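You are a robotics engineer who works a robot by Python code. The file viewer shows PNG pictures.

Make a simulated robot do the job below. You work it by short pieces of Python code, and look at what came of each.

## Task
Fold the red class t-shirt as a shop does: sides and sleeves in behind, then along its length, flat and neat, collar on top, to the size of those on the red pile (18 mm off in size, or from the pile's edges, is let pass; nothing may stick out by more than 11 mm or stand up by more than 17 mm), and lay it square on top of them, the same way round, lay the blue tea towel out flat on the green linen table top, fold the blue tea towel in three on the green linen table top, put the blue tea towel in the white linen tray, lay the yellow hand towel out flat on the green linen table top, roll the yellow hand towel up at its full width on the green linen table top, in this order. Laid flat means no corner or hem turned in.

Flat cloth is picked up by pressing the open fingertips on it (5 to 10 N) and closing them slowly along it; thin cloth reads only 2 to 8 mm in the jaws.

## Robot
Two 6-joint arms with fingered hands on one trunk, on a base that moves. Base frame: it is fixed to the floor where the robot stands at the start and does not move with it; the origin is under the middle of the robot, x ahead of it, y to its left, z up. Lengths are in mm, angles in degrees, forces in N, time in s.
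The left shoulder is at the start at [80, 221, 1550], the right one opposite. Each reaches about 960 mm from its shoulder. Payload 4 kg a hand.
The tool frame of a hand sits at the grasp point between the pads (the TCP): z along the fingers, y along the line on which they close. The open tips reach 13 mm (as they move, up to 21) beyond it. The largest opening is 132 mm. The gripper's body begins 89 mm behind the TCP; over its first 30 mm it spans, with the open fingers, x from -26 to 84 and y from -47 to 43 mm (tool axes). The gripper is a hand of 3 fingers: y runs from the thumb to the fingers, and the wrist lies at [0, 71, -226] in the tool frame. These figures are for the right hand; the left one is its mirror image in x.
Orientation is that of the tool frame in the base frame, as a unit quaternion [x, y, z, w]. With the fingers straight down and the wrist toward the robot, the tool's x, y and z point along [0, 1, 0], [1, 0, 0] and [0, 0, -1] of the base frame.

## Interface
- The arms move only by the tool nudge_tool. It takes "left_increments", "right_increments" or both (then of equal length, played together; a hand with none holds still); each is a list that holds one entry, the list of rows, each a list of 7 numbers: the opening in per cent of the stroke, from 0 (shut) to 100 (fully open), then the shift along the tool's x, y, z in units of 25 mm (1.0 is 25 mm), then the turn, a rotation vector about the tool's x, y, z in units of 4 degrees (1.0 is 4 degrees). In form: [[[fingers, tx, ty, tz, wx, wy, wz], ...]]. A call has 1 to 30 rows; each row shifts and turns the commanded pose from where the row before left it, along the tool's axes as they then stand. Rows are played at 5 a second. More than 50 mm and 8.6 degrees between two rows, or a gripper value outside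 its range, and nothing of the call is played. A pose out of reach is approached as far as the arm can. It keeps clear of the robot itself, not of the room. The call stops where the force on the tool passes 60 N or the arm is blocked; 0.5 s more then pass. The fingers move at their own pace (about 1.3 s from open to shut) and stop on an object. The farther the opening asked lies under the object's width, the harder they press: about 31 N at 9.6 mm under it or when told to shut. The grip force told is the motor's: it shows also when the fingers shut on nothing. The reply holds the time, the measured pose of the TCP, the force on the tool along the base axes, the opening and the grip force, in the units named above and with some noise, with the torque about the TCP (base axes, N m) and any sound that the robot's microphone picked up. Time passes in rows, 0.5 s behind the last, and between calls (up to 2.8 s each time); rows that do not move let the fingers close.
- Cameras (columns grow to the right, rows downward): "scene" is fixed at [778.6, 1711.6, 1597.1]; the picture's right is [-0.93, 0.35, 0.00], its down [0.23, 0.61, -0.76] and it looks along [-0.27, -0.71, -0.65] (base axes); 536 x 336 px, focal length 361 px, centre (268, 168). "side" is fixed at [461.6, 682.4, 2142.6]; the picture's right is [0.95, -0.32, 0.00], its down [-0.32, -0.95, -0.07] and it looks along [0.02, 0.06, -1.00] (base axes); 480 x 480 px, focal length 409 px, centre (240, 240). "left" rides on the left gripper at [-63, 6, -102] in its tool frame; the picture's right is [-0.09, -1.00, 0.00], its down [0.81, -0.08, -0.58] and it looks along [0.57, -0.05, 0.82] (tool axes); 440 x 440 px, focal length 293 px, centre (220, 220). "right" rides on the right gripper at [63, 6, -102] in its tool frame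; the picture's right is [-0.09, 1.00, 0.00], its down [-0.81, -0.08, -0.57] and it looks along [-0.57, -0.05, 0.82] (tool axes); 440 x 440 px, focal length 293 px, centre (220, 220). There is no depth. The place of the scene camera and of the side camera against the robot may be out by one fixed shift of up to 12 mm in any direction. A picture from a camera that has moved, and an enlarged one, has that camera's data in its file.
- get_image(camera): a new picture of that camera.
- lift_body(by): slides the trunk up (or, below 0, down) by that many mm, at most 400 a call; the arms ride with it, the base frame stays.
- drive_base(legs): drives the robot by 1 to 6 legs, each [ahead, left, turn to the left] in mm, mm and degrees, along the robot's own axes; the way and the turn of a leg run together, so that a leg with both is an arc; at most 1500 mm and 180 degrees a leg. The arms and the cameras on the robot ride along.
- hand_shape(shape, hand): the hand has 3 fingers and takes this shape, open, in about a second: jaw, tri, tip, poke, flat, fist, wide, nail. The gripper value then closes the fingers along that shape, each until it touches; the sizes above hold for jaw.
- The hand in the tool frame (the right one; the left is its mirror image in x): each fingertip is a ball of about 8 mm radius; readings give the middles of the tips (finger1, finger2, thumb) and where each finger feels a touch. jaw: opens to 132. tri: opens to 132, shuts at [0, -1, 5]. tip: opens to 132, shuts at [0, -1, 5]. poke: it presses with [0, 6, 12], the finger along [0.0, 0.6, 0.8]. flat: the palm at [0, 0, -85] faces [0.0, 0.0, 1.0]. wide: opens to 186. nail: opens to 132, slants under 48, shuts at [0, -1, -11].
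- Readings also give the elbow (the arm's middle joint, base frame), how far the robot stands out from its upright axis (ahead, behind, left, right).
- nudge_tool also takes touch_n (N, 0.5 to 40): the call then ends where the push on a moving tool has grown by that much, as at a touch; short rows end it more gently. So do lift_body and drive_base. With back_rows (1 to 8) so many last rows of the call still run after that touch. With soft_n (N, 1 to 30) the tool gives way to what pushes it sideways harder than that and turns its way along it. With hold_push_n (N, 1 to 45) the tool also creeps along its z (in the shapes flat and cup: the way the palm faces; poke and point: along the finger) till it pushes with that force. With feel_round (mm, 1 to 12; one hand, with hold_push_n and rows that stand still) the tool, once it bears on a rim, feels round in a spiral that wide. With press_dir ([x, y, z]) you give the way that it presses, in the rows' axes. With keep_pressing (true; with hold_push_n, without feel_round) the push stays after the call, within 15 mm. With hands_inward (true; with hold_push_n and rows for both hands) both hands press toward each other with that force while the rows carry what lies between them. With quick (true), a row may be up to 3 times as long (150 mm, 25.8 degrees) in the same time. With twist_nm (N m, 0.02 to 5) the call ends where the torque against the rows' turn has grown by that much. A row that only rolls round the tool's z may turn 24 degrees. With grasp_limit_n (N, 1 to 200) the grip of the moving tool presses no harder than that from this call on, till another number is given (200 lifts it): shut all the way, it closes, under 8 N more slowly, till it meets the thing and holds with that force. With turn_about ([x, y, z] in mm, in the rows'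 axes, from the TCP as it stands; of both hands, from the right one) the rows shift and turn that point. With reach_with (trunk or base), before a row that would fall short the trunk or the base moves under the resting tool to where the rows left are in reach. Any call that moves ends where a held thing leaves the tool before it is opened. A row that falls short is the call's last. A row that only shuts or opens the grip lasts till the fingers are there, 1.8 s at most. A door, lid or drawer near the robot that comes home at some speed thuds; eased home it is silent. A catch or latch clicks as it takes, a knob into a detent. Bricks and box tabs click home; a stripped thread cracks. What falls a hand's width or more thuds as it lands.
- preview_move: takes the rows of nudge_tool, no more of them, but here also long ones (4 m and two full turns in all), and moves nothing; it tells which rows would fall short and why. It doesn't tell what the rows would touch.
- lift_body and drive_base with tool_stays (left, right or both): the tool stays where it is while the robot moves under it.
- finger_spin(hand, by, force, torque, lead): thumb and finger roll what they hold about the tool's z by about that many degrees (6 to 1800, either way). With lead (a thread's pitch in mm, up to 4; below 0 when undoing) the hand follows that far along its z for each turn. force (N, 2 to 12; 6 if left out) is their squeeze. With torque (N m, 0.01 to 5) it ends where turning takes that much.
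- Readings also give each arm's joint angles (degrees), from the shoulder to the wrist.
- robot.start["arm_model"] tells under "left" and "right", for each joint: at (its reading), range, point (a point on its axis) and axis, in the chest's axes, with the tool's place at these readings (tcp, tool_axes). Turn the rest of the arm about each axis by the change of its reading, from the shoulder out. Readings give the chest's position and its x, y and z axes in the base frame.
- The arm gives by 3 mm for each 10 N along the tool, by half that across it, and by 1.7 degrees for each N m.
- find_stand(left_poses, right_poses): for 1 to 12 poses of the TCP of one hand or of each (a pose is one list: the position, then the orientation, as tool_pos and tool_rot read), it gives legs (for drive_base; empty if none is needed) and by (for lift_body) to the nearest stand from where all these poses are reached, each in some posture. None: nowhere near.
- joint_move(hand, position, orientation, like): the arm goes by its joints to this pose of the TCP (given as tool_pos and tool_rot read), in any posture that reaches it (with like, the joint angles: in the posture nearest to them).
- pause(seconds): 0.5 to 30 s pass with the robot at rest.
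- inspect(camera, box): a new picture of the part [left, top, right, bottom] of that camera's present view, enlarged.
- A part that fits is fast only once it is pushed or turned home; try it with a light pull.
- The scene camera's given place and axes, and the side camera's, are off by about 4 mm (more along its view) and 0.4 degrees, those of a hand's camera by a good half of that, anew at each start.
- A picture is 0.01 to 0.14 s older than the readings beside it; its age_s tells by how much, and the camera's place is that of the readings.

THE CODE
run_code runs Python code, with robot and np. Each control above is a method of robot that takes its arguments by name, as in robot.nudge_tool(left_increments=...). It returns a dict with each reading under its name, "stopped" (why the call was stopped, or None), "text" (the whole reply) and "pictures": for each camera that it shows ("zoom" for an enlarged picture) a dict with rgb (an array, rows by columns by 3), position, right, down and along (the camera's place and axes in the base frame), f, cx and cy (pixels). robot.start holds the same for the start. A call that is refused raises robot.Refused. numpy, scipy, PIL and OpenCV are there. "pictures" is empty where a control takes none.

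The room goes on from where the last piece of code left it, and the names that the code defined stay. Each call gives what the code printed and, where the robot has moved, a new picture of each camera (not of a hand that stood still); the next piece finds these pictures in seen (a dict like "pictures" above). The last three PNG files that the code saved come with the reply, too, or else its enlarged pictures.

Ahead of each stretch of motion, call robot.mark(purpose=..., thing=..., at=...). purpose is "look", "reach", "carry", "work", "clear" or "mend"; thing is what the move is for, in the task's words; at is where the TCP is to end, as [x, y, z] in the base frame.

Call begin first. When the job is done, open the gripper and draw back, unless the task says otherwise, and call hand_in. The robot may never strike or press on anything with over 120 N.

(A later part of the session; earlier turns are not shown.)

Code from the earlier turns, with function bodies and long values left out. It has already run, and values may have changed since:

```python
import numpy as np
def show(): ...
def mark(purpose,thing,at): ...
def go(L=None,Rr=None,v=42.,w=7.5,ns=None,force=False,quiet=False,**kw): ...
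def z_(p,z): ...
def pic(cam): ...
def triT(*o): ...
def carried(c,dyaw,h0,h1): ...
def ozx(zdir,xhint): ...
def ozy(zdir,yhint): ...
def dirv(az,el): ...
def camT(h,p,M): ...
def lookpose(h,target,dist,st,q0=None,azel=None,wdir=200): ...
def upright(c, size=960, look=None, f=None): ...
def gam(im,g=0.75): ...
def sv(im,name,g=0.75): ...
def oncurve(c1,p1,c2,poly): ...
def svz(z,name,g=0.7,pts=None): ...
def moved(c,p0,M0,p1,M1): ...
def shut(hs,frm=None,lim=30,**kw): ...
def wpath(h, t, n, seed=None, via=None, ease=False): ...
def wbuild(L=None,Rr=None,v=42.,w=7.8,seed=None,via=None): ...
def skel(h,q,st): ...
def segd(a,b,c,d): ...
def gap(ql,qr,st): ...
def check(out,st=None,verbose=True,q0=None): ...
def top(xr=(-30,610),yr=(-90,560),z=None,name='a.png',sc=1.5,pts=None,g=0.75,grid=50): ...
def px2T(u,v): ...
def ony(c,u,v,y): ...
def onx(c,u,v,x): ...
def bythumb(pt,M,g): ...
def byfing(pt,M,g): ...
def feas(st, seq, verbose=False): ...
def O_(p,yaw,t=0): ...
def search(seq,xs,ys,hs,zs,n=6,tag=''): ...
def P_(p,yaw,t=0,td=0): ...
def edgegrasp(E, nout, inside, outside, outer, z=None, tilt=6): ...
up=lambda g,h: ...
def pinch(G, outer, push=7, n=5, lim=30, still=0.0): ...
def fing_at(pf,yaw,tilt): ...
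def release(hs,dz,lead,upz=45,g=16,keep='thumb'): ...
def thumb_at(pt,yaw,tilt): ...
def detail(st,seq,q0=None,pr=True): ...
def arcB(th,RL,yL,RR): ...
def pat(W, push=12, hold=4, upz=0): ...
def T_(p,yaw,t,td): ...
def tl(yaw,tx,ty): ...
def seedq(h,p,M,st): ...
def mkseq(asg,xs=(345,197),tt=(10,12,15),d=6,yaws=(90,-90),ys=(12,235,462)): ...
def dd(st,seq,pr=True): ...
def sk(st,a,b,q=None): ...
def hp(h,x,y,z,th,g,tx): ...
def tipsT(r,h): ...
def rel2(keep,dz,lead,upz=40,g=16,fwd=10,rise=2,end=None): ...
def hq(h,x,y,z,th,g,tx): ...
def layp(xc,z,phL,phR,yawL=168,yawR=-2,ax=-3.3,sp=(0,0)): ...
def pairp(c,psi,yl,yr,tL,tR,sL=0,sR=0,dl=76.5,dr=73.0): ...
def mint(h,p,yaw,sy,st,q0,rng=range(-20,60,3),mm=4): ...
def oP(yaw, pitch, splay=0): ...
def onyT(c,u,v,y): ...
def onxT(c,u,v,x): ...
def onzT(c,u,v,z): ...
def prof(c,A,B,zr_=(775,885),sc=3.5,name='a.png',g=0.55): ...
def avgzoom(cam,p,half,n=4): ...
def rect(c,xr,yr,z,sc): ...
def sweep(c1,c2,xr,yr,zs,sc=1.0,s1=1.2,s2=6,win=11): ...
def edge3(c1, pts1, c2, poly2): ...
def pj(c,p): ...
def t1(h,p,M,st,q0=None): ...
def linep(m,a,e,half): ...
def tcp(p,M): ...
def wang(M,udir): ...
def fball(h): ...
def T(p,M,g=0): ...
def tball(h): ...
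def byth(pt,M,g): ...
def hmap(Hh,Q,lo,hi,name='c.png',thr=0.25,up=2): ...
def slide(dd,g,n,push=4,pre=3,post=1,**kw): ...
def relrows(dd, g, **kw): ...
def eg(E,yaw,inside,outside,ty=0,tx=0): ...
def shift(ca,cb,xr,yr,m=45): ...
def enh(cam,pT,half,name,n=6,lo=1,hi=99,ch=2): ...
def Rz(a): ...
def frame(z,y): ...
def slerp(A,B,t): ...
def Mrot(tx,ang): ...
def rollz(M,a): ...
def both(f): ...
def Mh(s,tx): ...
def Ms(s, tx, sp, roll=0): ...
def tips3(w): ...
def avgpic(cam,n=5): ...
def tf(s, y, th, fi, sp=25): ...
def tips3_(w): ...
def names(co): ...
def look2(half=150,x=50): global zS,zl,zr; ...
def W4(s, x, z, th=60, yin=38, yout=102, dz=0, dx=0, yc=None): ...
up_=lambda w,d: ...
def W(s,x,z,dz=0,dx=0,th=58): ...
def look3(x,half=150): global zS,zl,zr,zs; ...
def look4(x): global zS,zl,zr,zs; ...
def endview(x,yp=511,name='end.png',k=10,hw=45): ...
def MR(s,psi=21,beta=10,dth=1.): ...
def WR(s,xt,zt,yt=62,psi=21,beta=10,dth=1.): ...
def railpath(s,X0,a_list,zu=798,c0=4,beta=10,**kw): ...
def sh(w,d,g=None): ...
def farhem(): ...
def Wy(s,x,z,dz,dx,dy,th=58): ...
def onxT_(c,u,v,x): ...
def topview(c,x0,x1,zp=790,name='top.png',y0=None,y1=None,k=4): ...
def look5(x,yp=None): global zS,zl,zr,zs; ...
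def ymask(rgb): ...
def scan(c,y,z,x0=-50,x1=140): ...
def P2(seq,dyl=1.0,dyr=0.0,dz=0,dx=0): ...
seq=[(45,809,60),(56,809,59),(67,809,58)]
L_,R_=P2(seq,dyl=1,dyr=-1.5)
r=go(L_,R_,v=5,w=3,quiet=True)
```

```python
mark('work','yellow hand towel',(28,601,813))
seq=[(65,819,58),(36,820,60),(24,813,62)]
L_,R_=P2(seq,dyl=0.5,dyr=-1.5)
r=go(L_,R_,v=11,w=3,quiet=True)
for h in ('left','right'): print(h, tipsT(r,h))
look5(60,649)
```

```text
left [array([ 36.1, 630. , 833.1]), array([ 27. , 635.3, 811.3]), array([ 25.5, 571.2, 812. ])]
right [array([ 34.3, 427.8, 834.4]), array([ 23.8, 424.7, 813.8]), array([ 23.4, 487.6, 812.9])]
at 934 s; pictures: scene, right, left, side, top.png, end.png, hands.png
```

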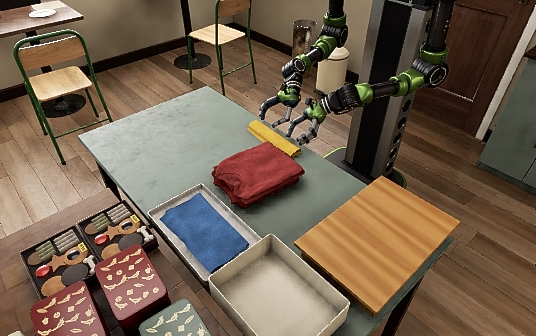

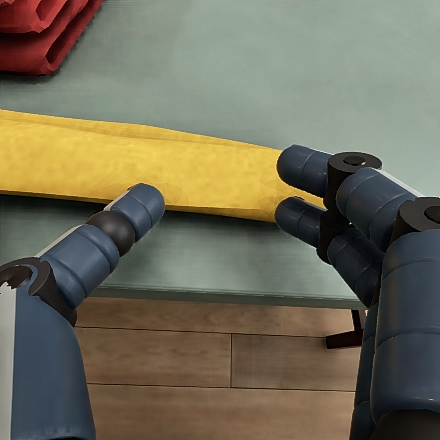

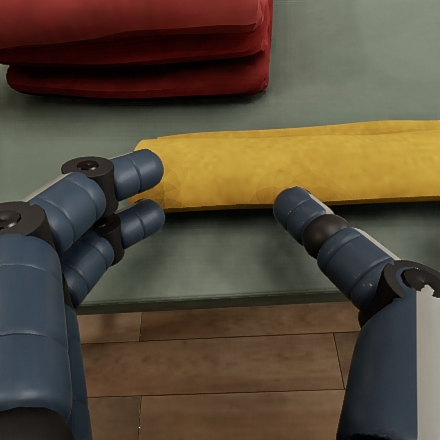

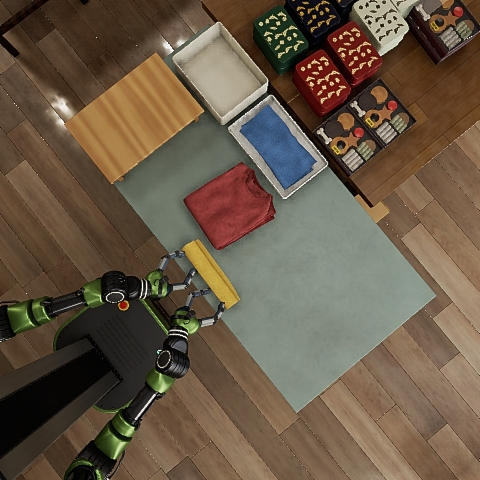

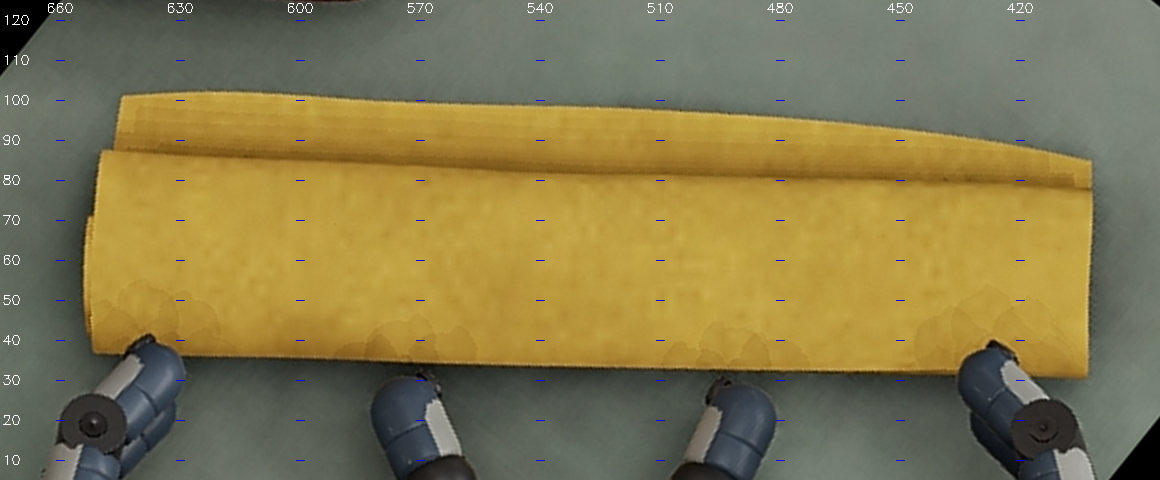

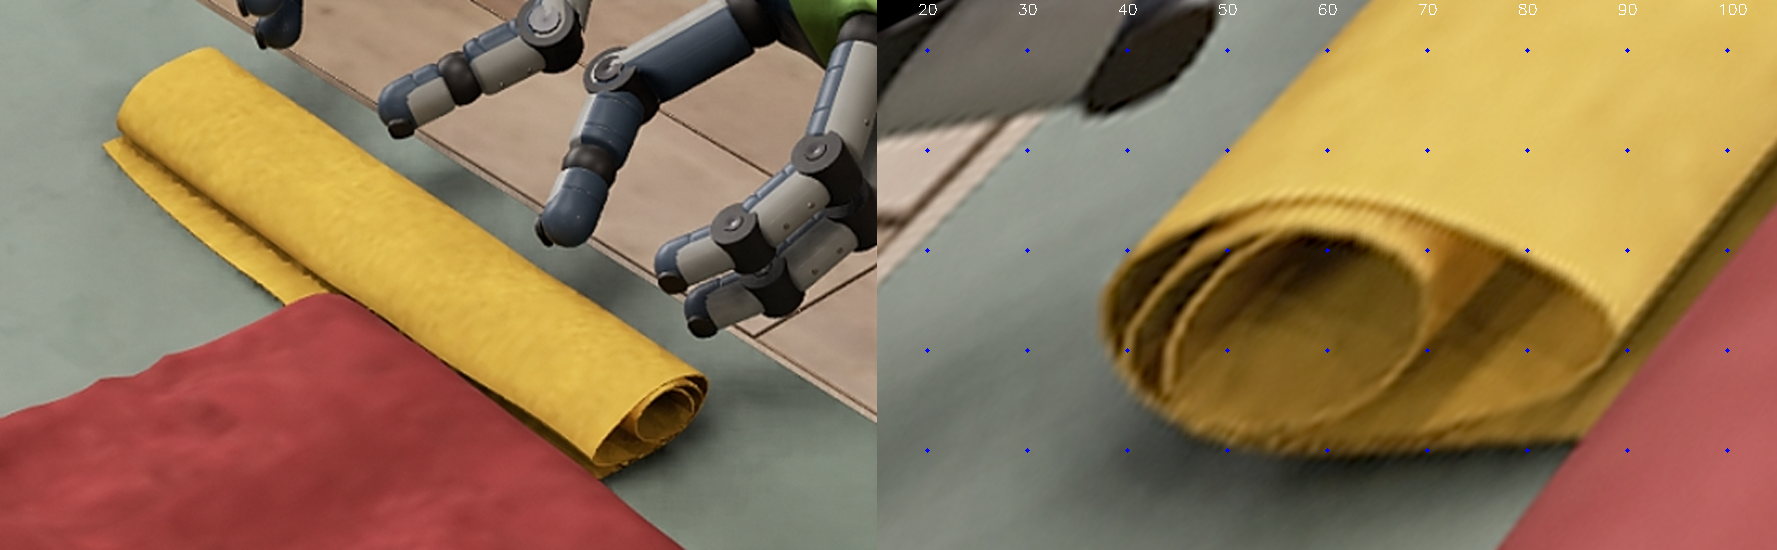

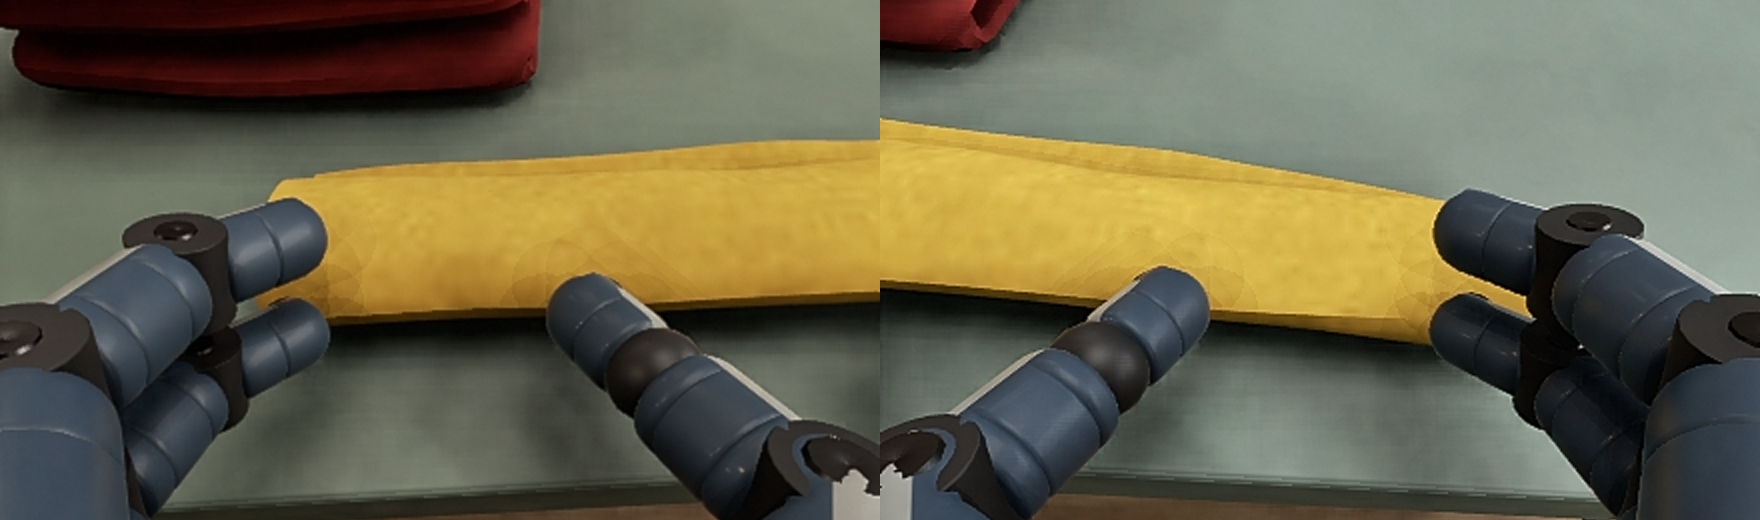

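```python
mark('work','yellow hand towel',(64,601,817))
seq=[(29,806,63),(39,808,62),(51,809.5,61),(66,809.5,60)]
L_=[Wy(1,x_+1,z_,0,1,0.5,t_) for x_,z_,t_ in seq]; R_=[Wy(-1,x_-1,z_,0,-2,-1.5,t_) for x_,z_,t_ in seq]
r=go(L_,R_,v=5,w=3,quiet=True)
for h in ('left','right'): print(h, tipsT(r,h))
look5(70,649)
```

```text
left [array([ 79.3, 626.8, 831.7]), array([ 69.4, 632.4, 810.3]), array([ 66.7, 568.4, 810.7])]
right [array([ 77.3, 427.6, 829.3]), array([ 66.2, 425. , 808.9]), array([ 67.6, 487.9, 808.4])]
at 937 s; pictures: scene, right, left, side, top.png, end.png, hands.png
```

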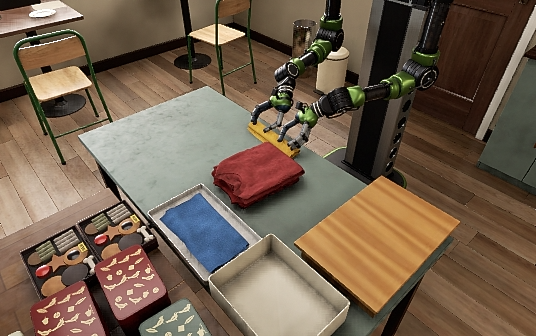

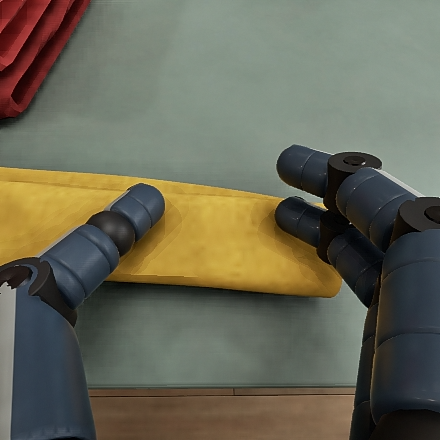

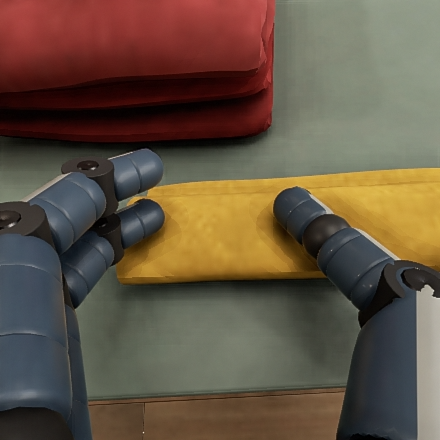

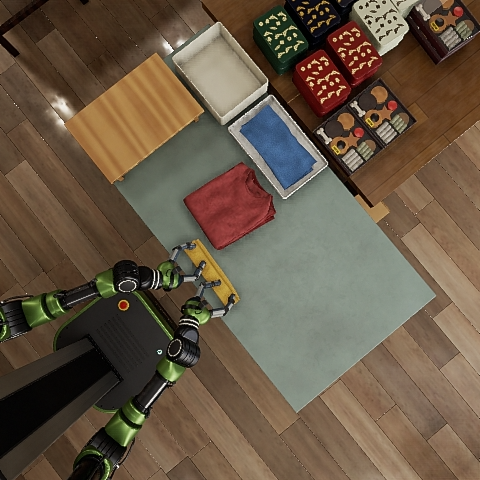

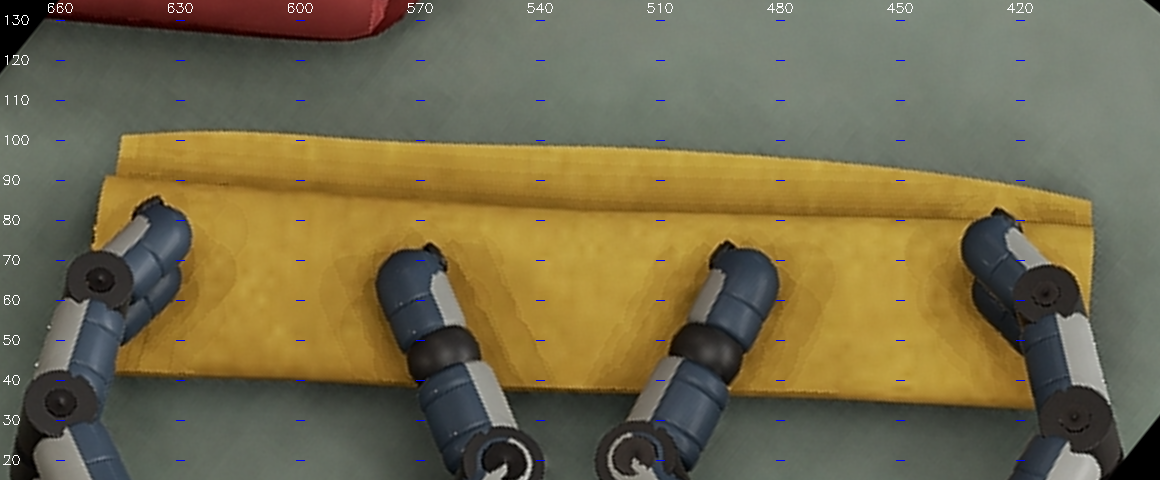

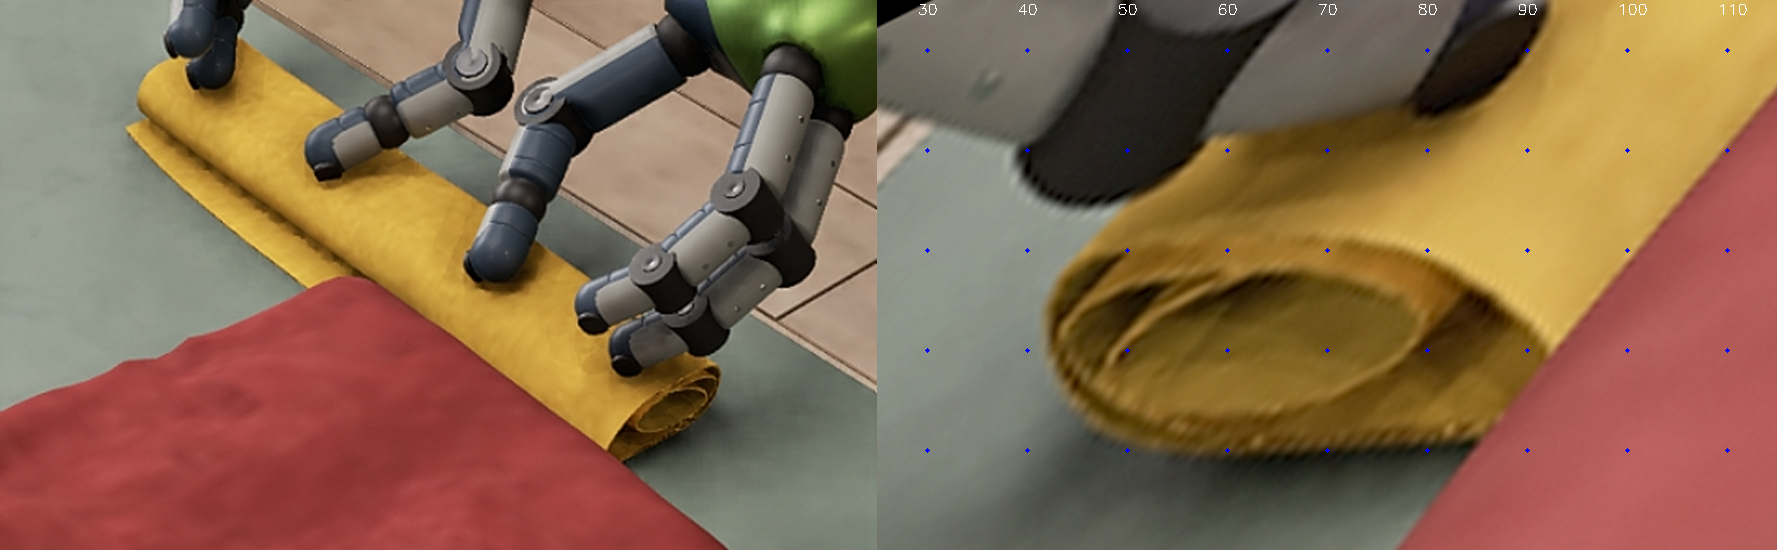

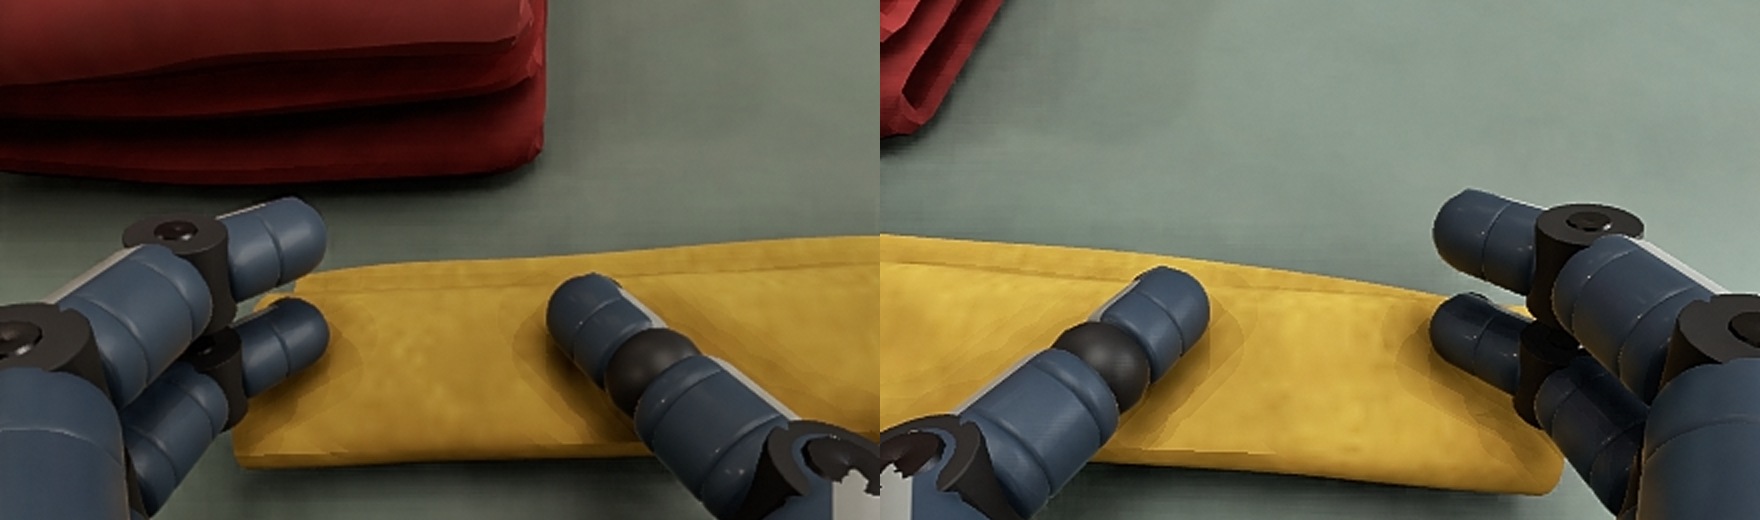

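```python
mark('reach','yellow hand towel',(26,601,803))
def PS(seq):
    return [Wy(1,x_+1.5,z_,0,2.5,0.5,t_) for x_,z_,t_ in seq],[Wy(-1,x_-1,z_,0,-3,-1.5,t_) for x_,z_,t_ in seq]
L_,R_=PS([(65,820,58),(34,820,52),(21,808,48),(22,793.5,47)])
r=go(L_,R_,v=11,w=3,quiet=True)
for h in ('left','right'): print(h, tipsT(r,h))
show()
look5(60,649)
```

```text
left [array([ 41.7, 628.1, 811.7]), array([ 27.5, 634. , 793.1]), array([ 23.4, 570.1, 794. ])]
right [array([ 31.7, 427.2, 812.2]), array([ 16.1, 424.9, 795. ]), array([ 18.9, 487.7, 794.1])]
t 939.3 stand [-5.2050e+02  5.4580e+02 -4.0000e-01  1.3513e+03] stopped None
  left [ 25.6 601.  801.4] y [0.16 0.98 0.15] z [ 0.73 -0.01 -0.68] w 45.0 g 0.0 F [0.  0.4 0.4] q [-17.  -9. 103.  36. -55.  67.]
  right [ 18.3 456.6 802.3] y [ 0.07 -0.99  0.15] z [ 0.73 -0.05 -0.69] w 46.1 g 0.0 F [-0.1 -0.5  0.4] q [-14. -11. 106.  34. -54.  69.]
at 939 s; pictures: scene, right, left, side, top.png, end.png, hands.png
```

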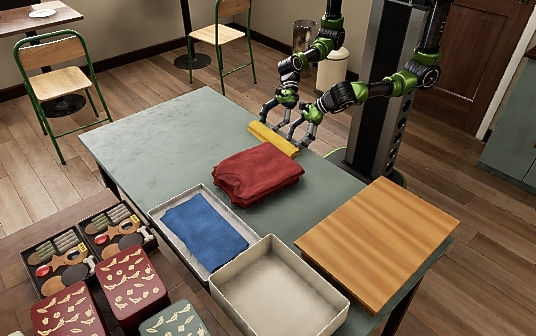

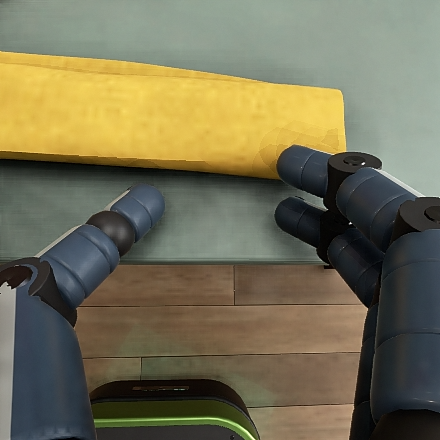

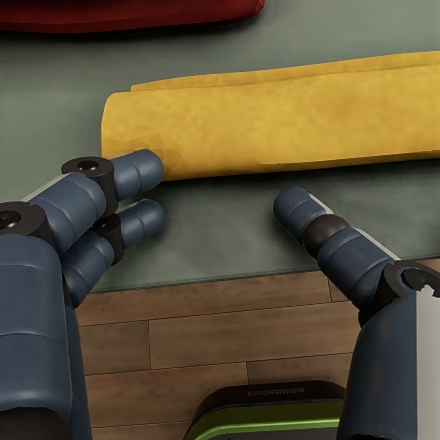

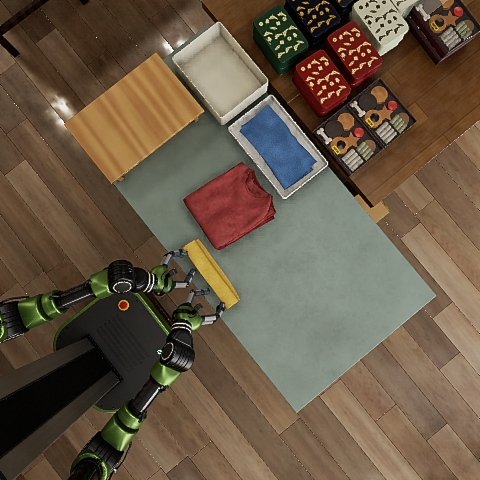

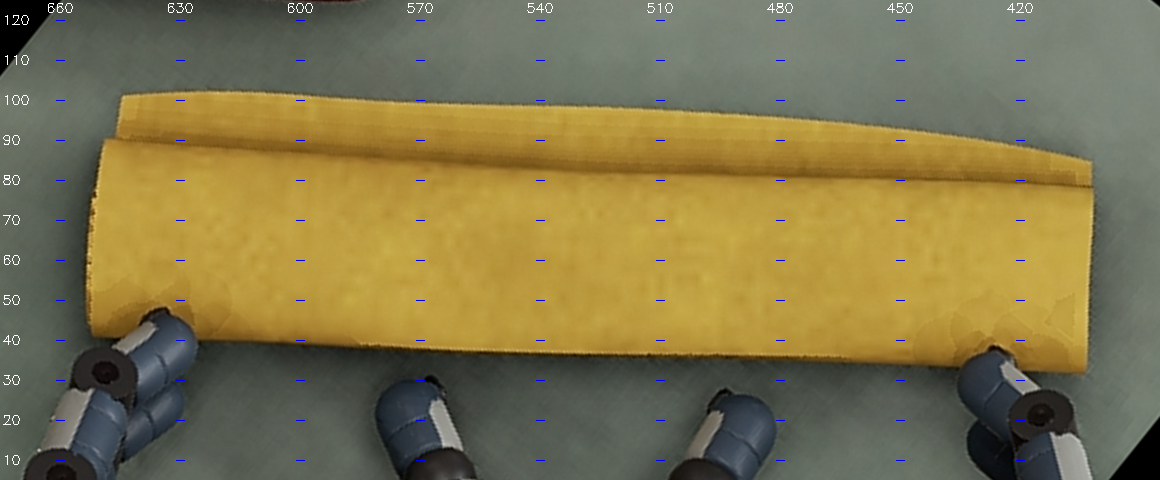

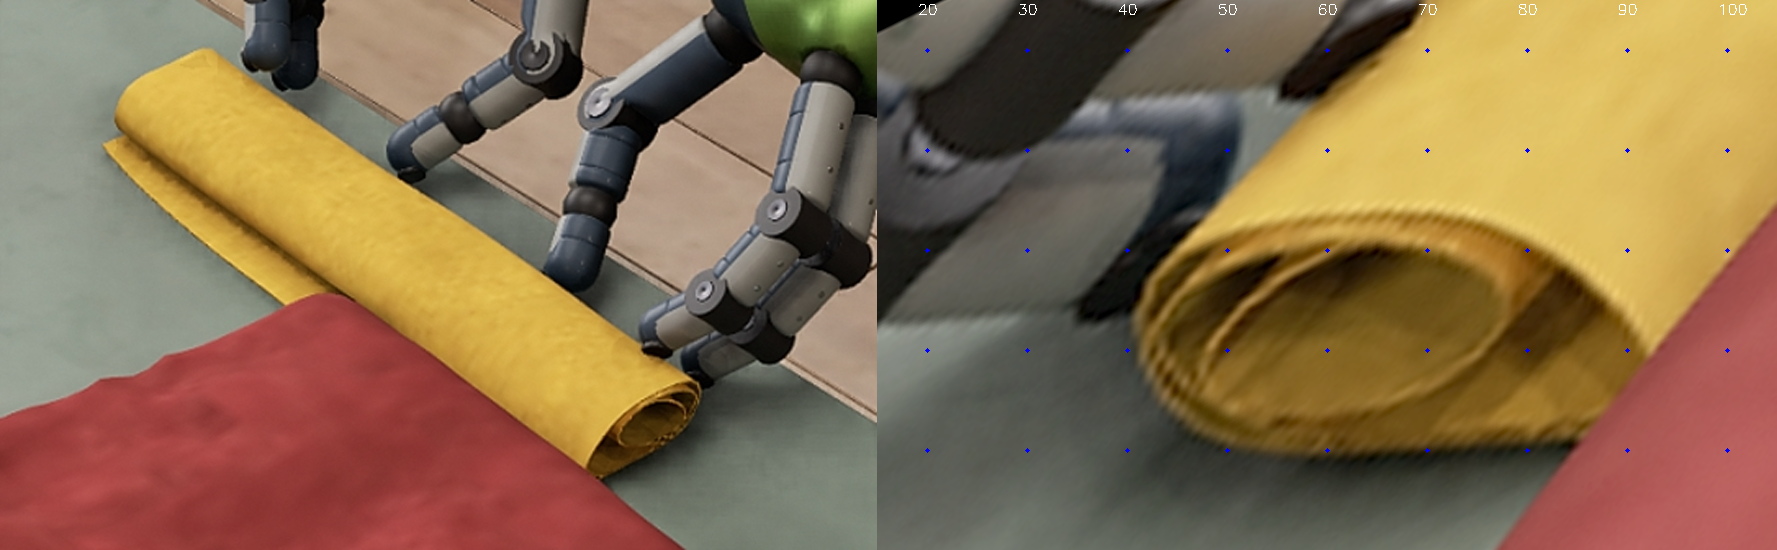

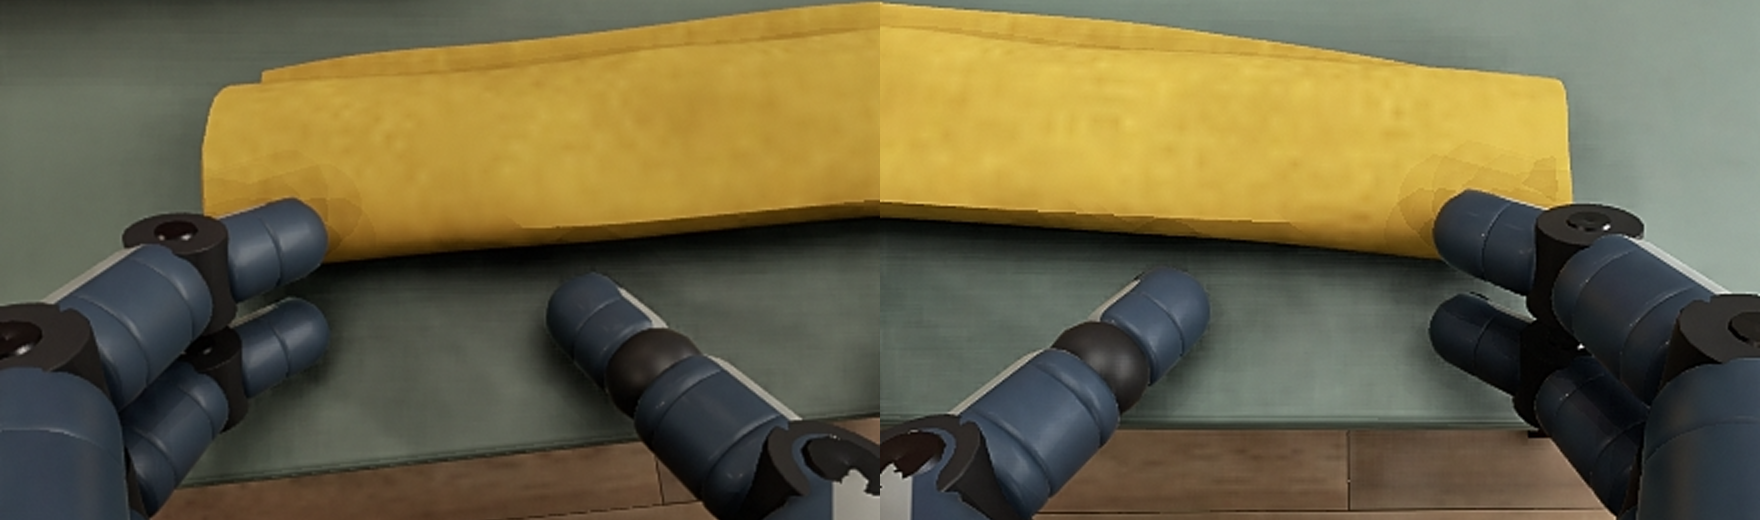

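```python
mark('work','yellow hand towel',(54,601,815))
def PS(seq):
    return [Wy(1,x_+1,z_,0,2,0.5,t_) for x_,z_,t_ in seq],[Wy(-1,x_-0.5,z_,0,-2.5,-1.5,t_) for x_,z_,t_ in seq]
L_,R_=PS([(27,791.5,53),(32,791.3,55),(36.5,797,57),(43,802.5,59),(52,806.5,61)])
r=go(L_,R_,v=4,w=3,quiet=True)
for h in ('left','right'): print(h, tipsT(r,h))
show()
look5(70,649)
```

```text
left [array([ 66.4, 630.4, 825.8]), array([ 57. , 636. , 804.2]), array([ 53.2, 572. , 805. ])]
right [array([ 60.5, 427.7, 826. ]), array([ 49.7, 424.9, 805.5]), array([ 52. , 487.8, 804.5])]
t 942.4 stand [-5.2050e+02  5.4580e+02 -4.0000e-01  1.3513e+03] stopped None
  left [ 53.3 603.  812.3] y [0.11 0.98 0.17] z [ 0.87 -0.02 -0.49] w 44.9 g 0.1 F [-0.1  0.3  0.6] q [-17. -10.  99.  43. -40.  51.]
  right [ 49.6 456.7 812.7] y [ 0.04 -0.98  0.18] z [ 0.87 -0.05 -0.48] w 46.1 g 0.1 F [-0.7 -0.4  0.3] q [-14. -11. 101.  42. -39.  52.]
at 942 s; pictures: scene, right, left, side, top.png, end.png, hands.png
```

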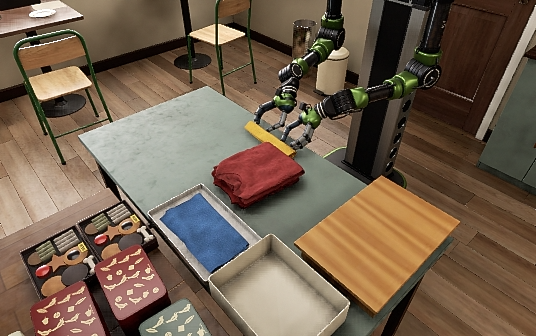

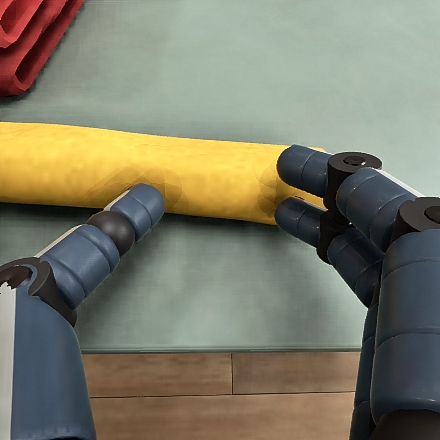

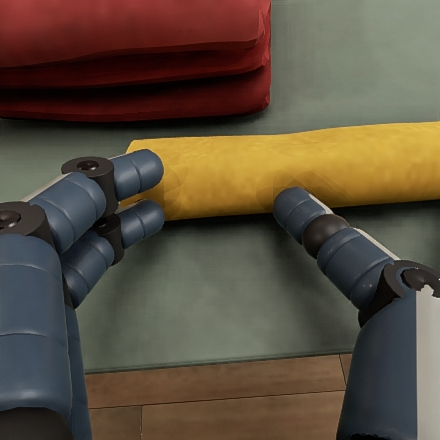

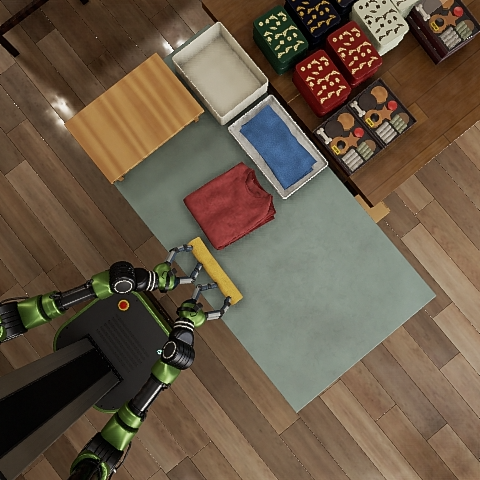

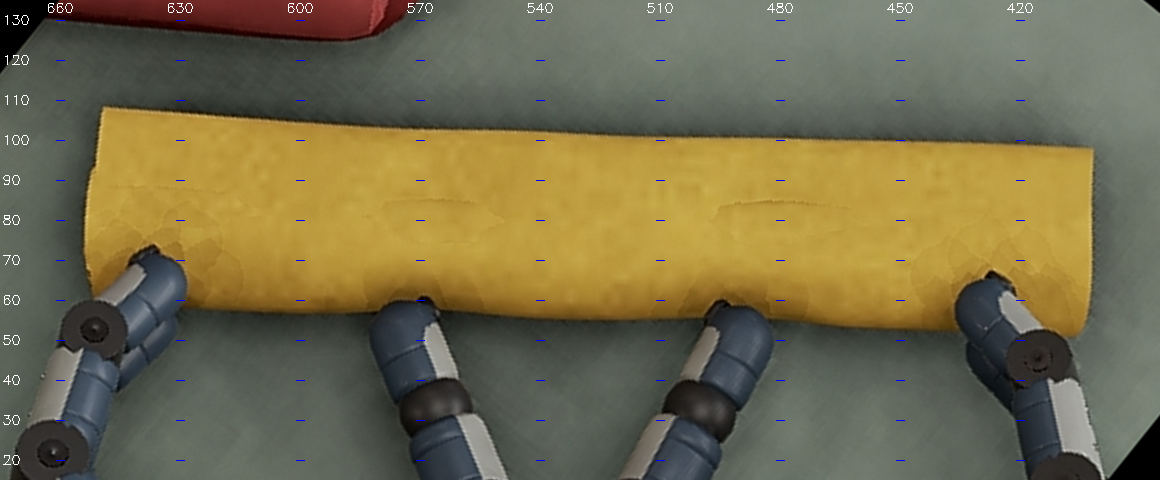

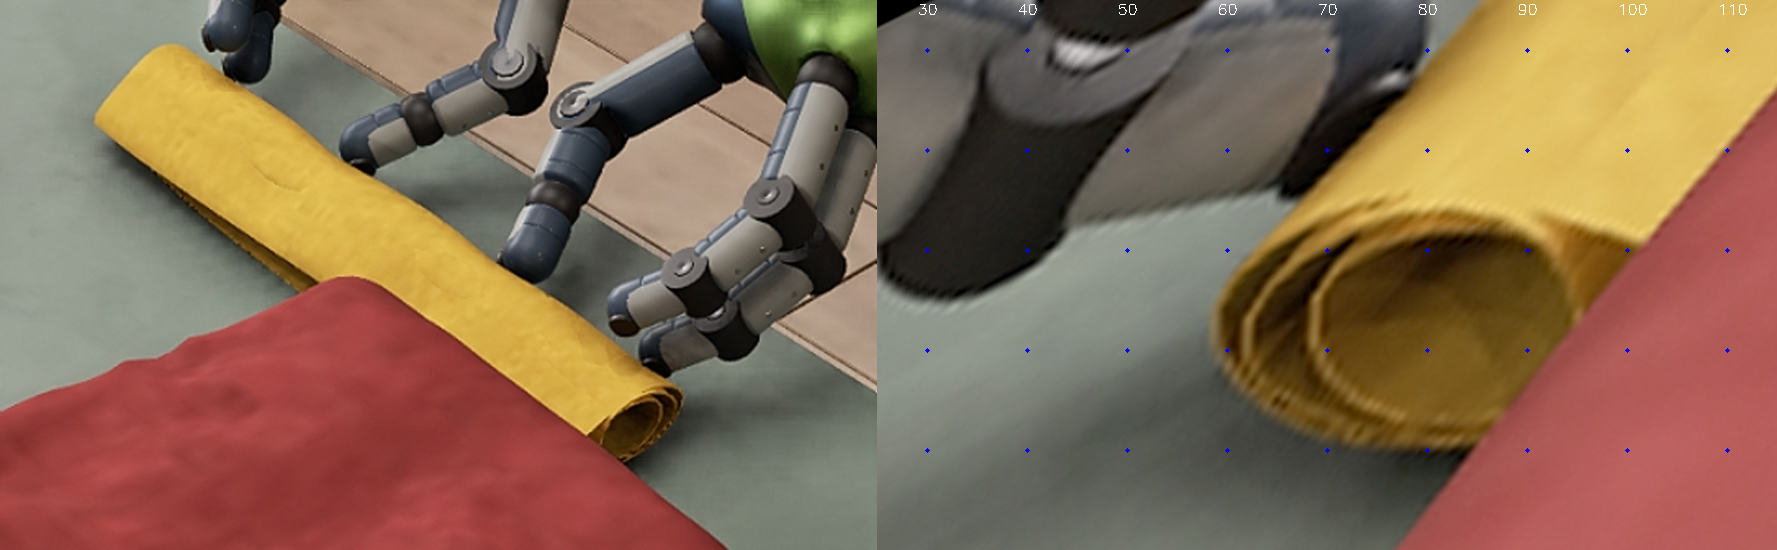

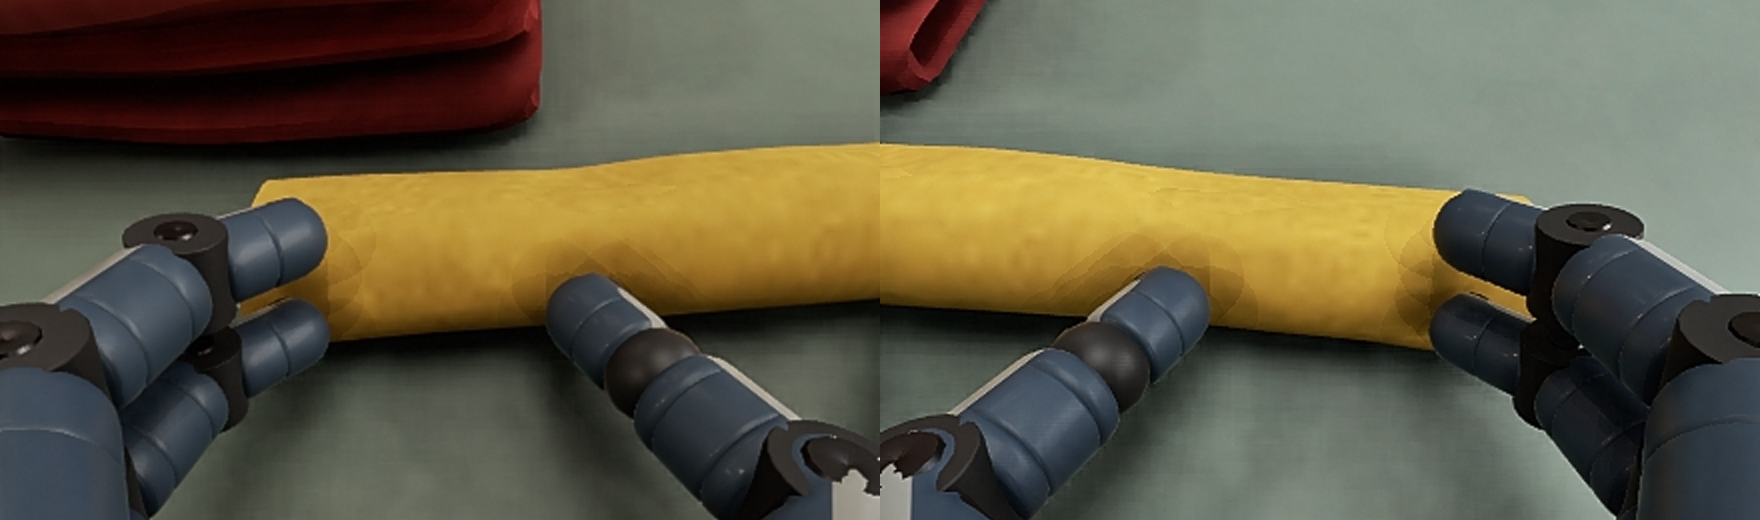

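```python
mark('clear','yellow hand towel',(15,603,850))
L_=[Wy(1,44,809,0,2,1,61),Wy(1,14,842,0,0,4,55)]; R_=[Wy(-1,42,809,0,-2,-2,61),Wy(-1,14,842,0,0,-5,55)]
r=go(L_,R_,v=12,w=3,quiet=True)
show()
look5(75,649)
```

```text
t 944.0 stand [-5.2050e+02  5.4580e+02 -4.0000e-01  1.3513e+03] stopped None
  left [ 13.4 603.1 848.7] y [0.09 0.98 0.17] z [ 0.82  0.02 -0.57] w 44.9 g 0.1 F [-0.3  0.   0.3] q [-20. -14. 112.  31. -49.  70.]
  right [ 14.5 453.3 849.8] y [ 0.1  -0.98  0.17] z [ 0.82 -0.02 -0.58] w 46.1 g 0.0 F [ 1.1 -0.4 -0.1] q [-12. -15. 113.  37. -53.  61.]
at 944 s; pictures: scene, right, left, side, top.png, end.png, hands.png
```

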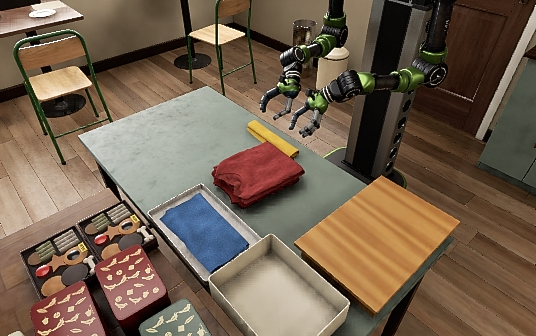

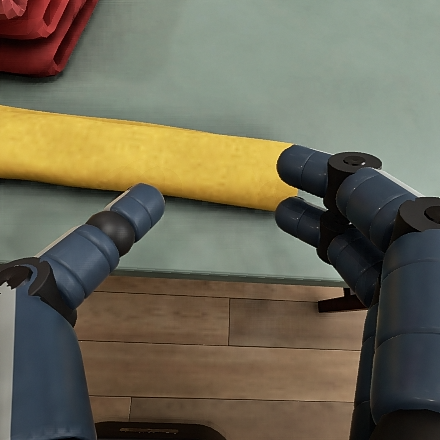

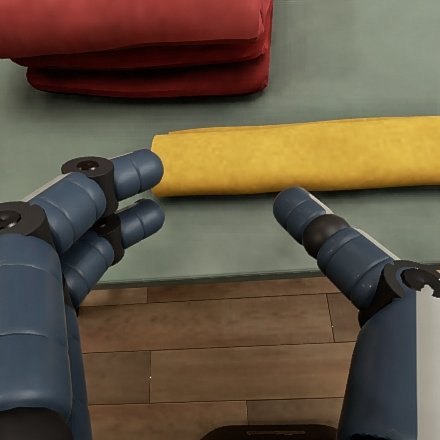

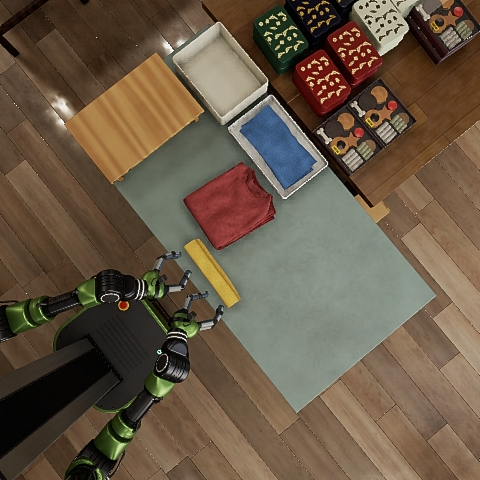

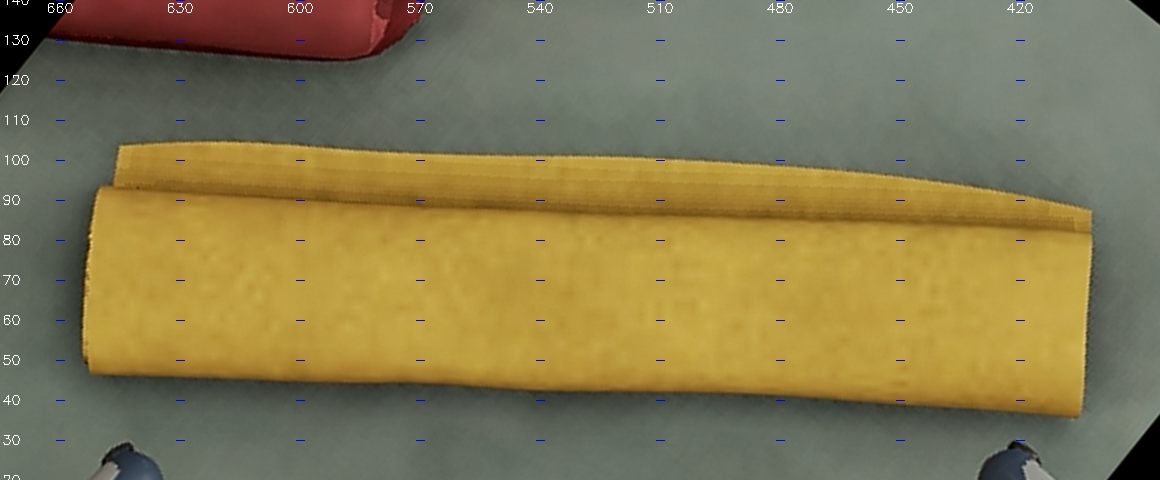

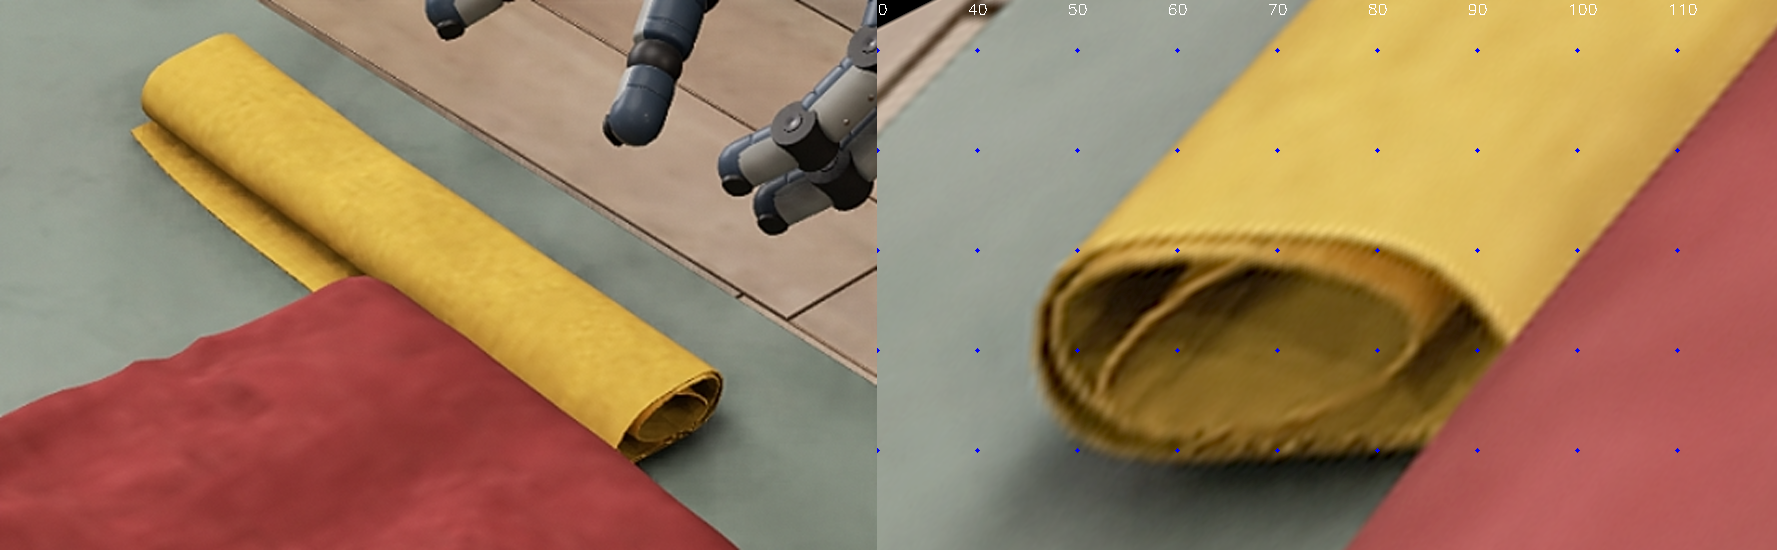

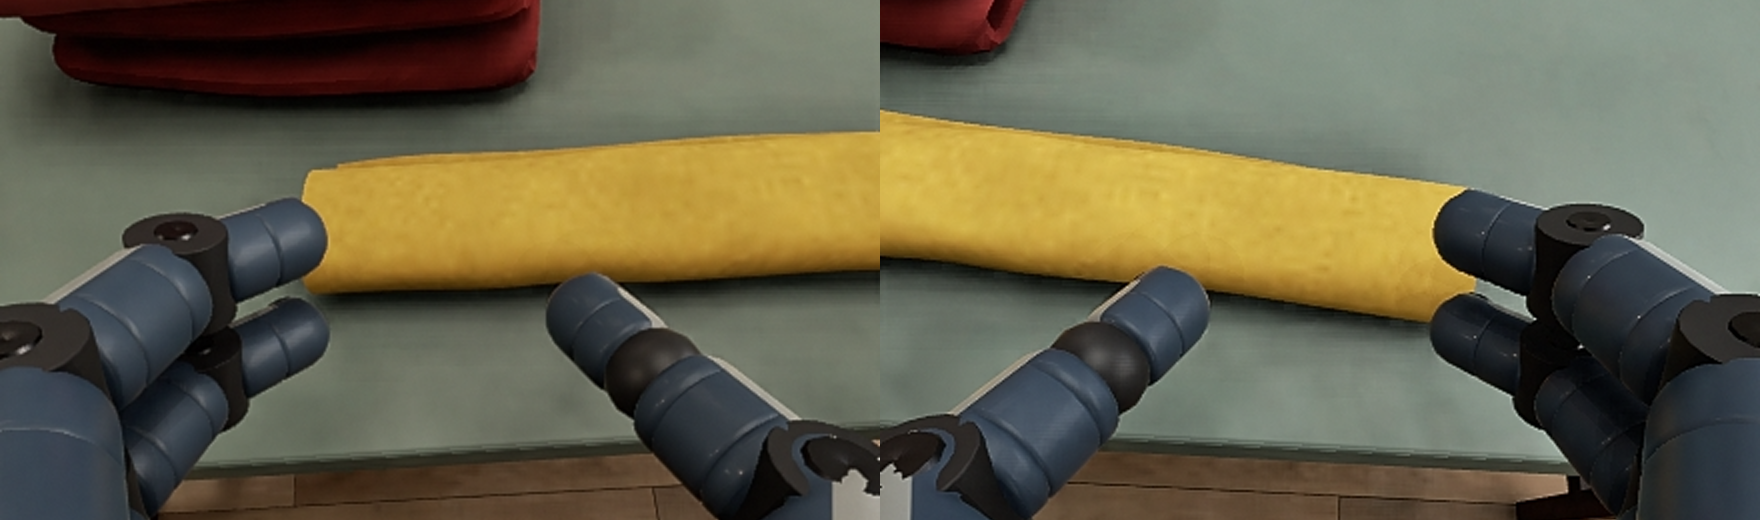

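```python
def WT(s,x,y,z,th=15,dx=-35,dz=5):
    dy=np.sqrt(148.0**2-dx*dx-dz*dz)
    return W4(s,x,z,th,0,dy,dz,dx,yc=y)
mark('reach','yellow hand towel',(84,662,812))
Ls=[WT(1,60,588,836,32),WT(1,97,590,818,16)]
Rs=[WT(-1,58,472,836,32),WT(-1,92,470,818,16)]
print(Ls[-1],Rs[-1])
r=go(Ls,Rs,v=18,w=6,quiet=True)
for h in ('left','right'): print(h, tipsT(r,h))
show()
look5(75,649)
```

```text
(array([ 84.09015391, 662.23713554, 826.41915216]), array([[-0.95413927, -0.16136255,  0.25215149],
       [-0.13965782,  0.98494821,  0.1018465 ],
       [-0.26479037,  0.06196082, -0.96231331]]), 99.62827404495427) (array([ 79.09015391, 397.76286446, 826.41915216]), array([[ 0.95413927, -0.16136255,  0.25215149],
       [-0.13965782, -0.98494821, -0.1018465 ],
       [ 0.26479037,  0.06196082, -0.96231331]]), 99.62827404495422)
left [array([ 85.4, 736.4, 829.5]), array([ 62.4, 732.8, 822.3]), array([ 97. , 587.6, 817.7])]
right [array([ 77.8, 324.1, 828.5]), array([ 55. , 327.5, 823.3]), array([ 91. , 472.2, 817.3])]
t 946.2 stand [-5.2050e+02  5.4580e+02 -4.0000e-01  1.3514e+03] stopped None
  left [ 84.3 661.1 826.7] y [-0.16  0.98  0.06] z [ 0.25  0.1  -0.96] w 131.6 g 0.0 F [ 0.6 -0.4 -0.3] q [ -7.  12.  94.  31. -82. 103.]
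  right [ 77.3 398.7 826.2] y [-0.16 -0.99  0.06] z [ 0.26 -0.1  -0.96] w 130.3 g 0.0 F [ 0.1  0.8 -0.2] q [ -3.  11.  95.  33. -84.  99.]
at 946 s; pictures: scene, right, left, side, top.png, end.png, hands.png
```

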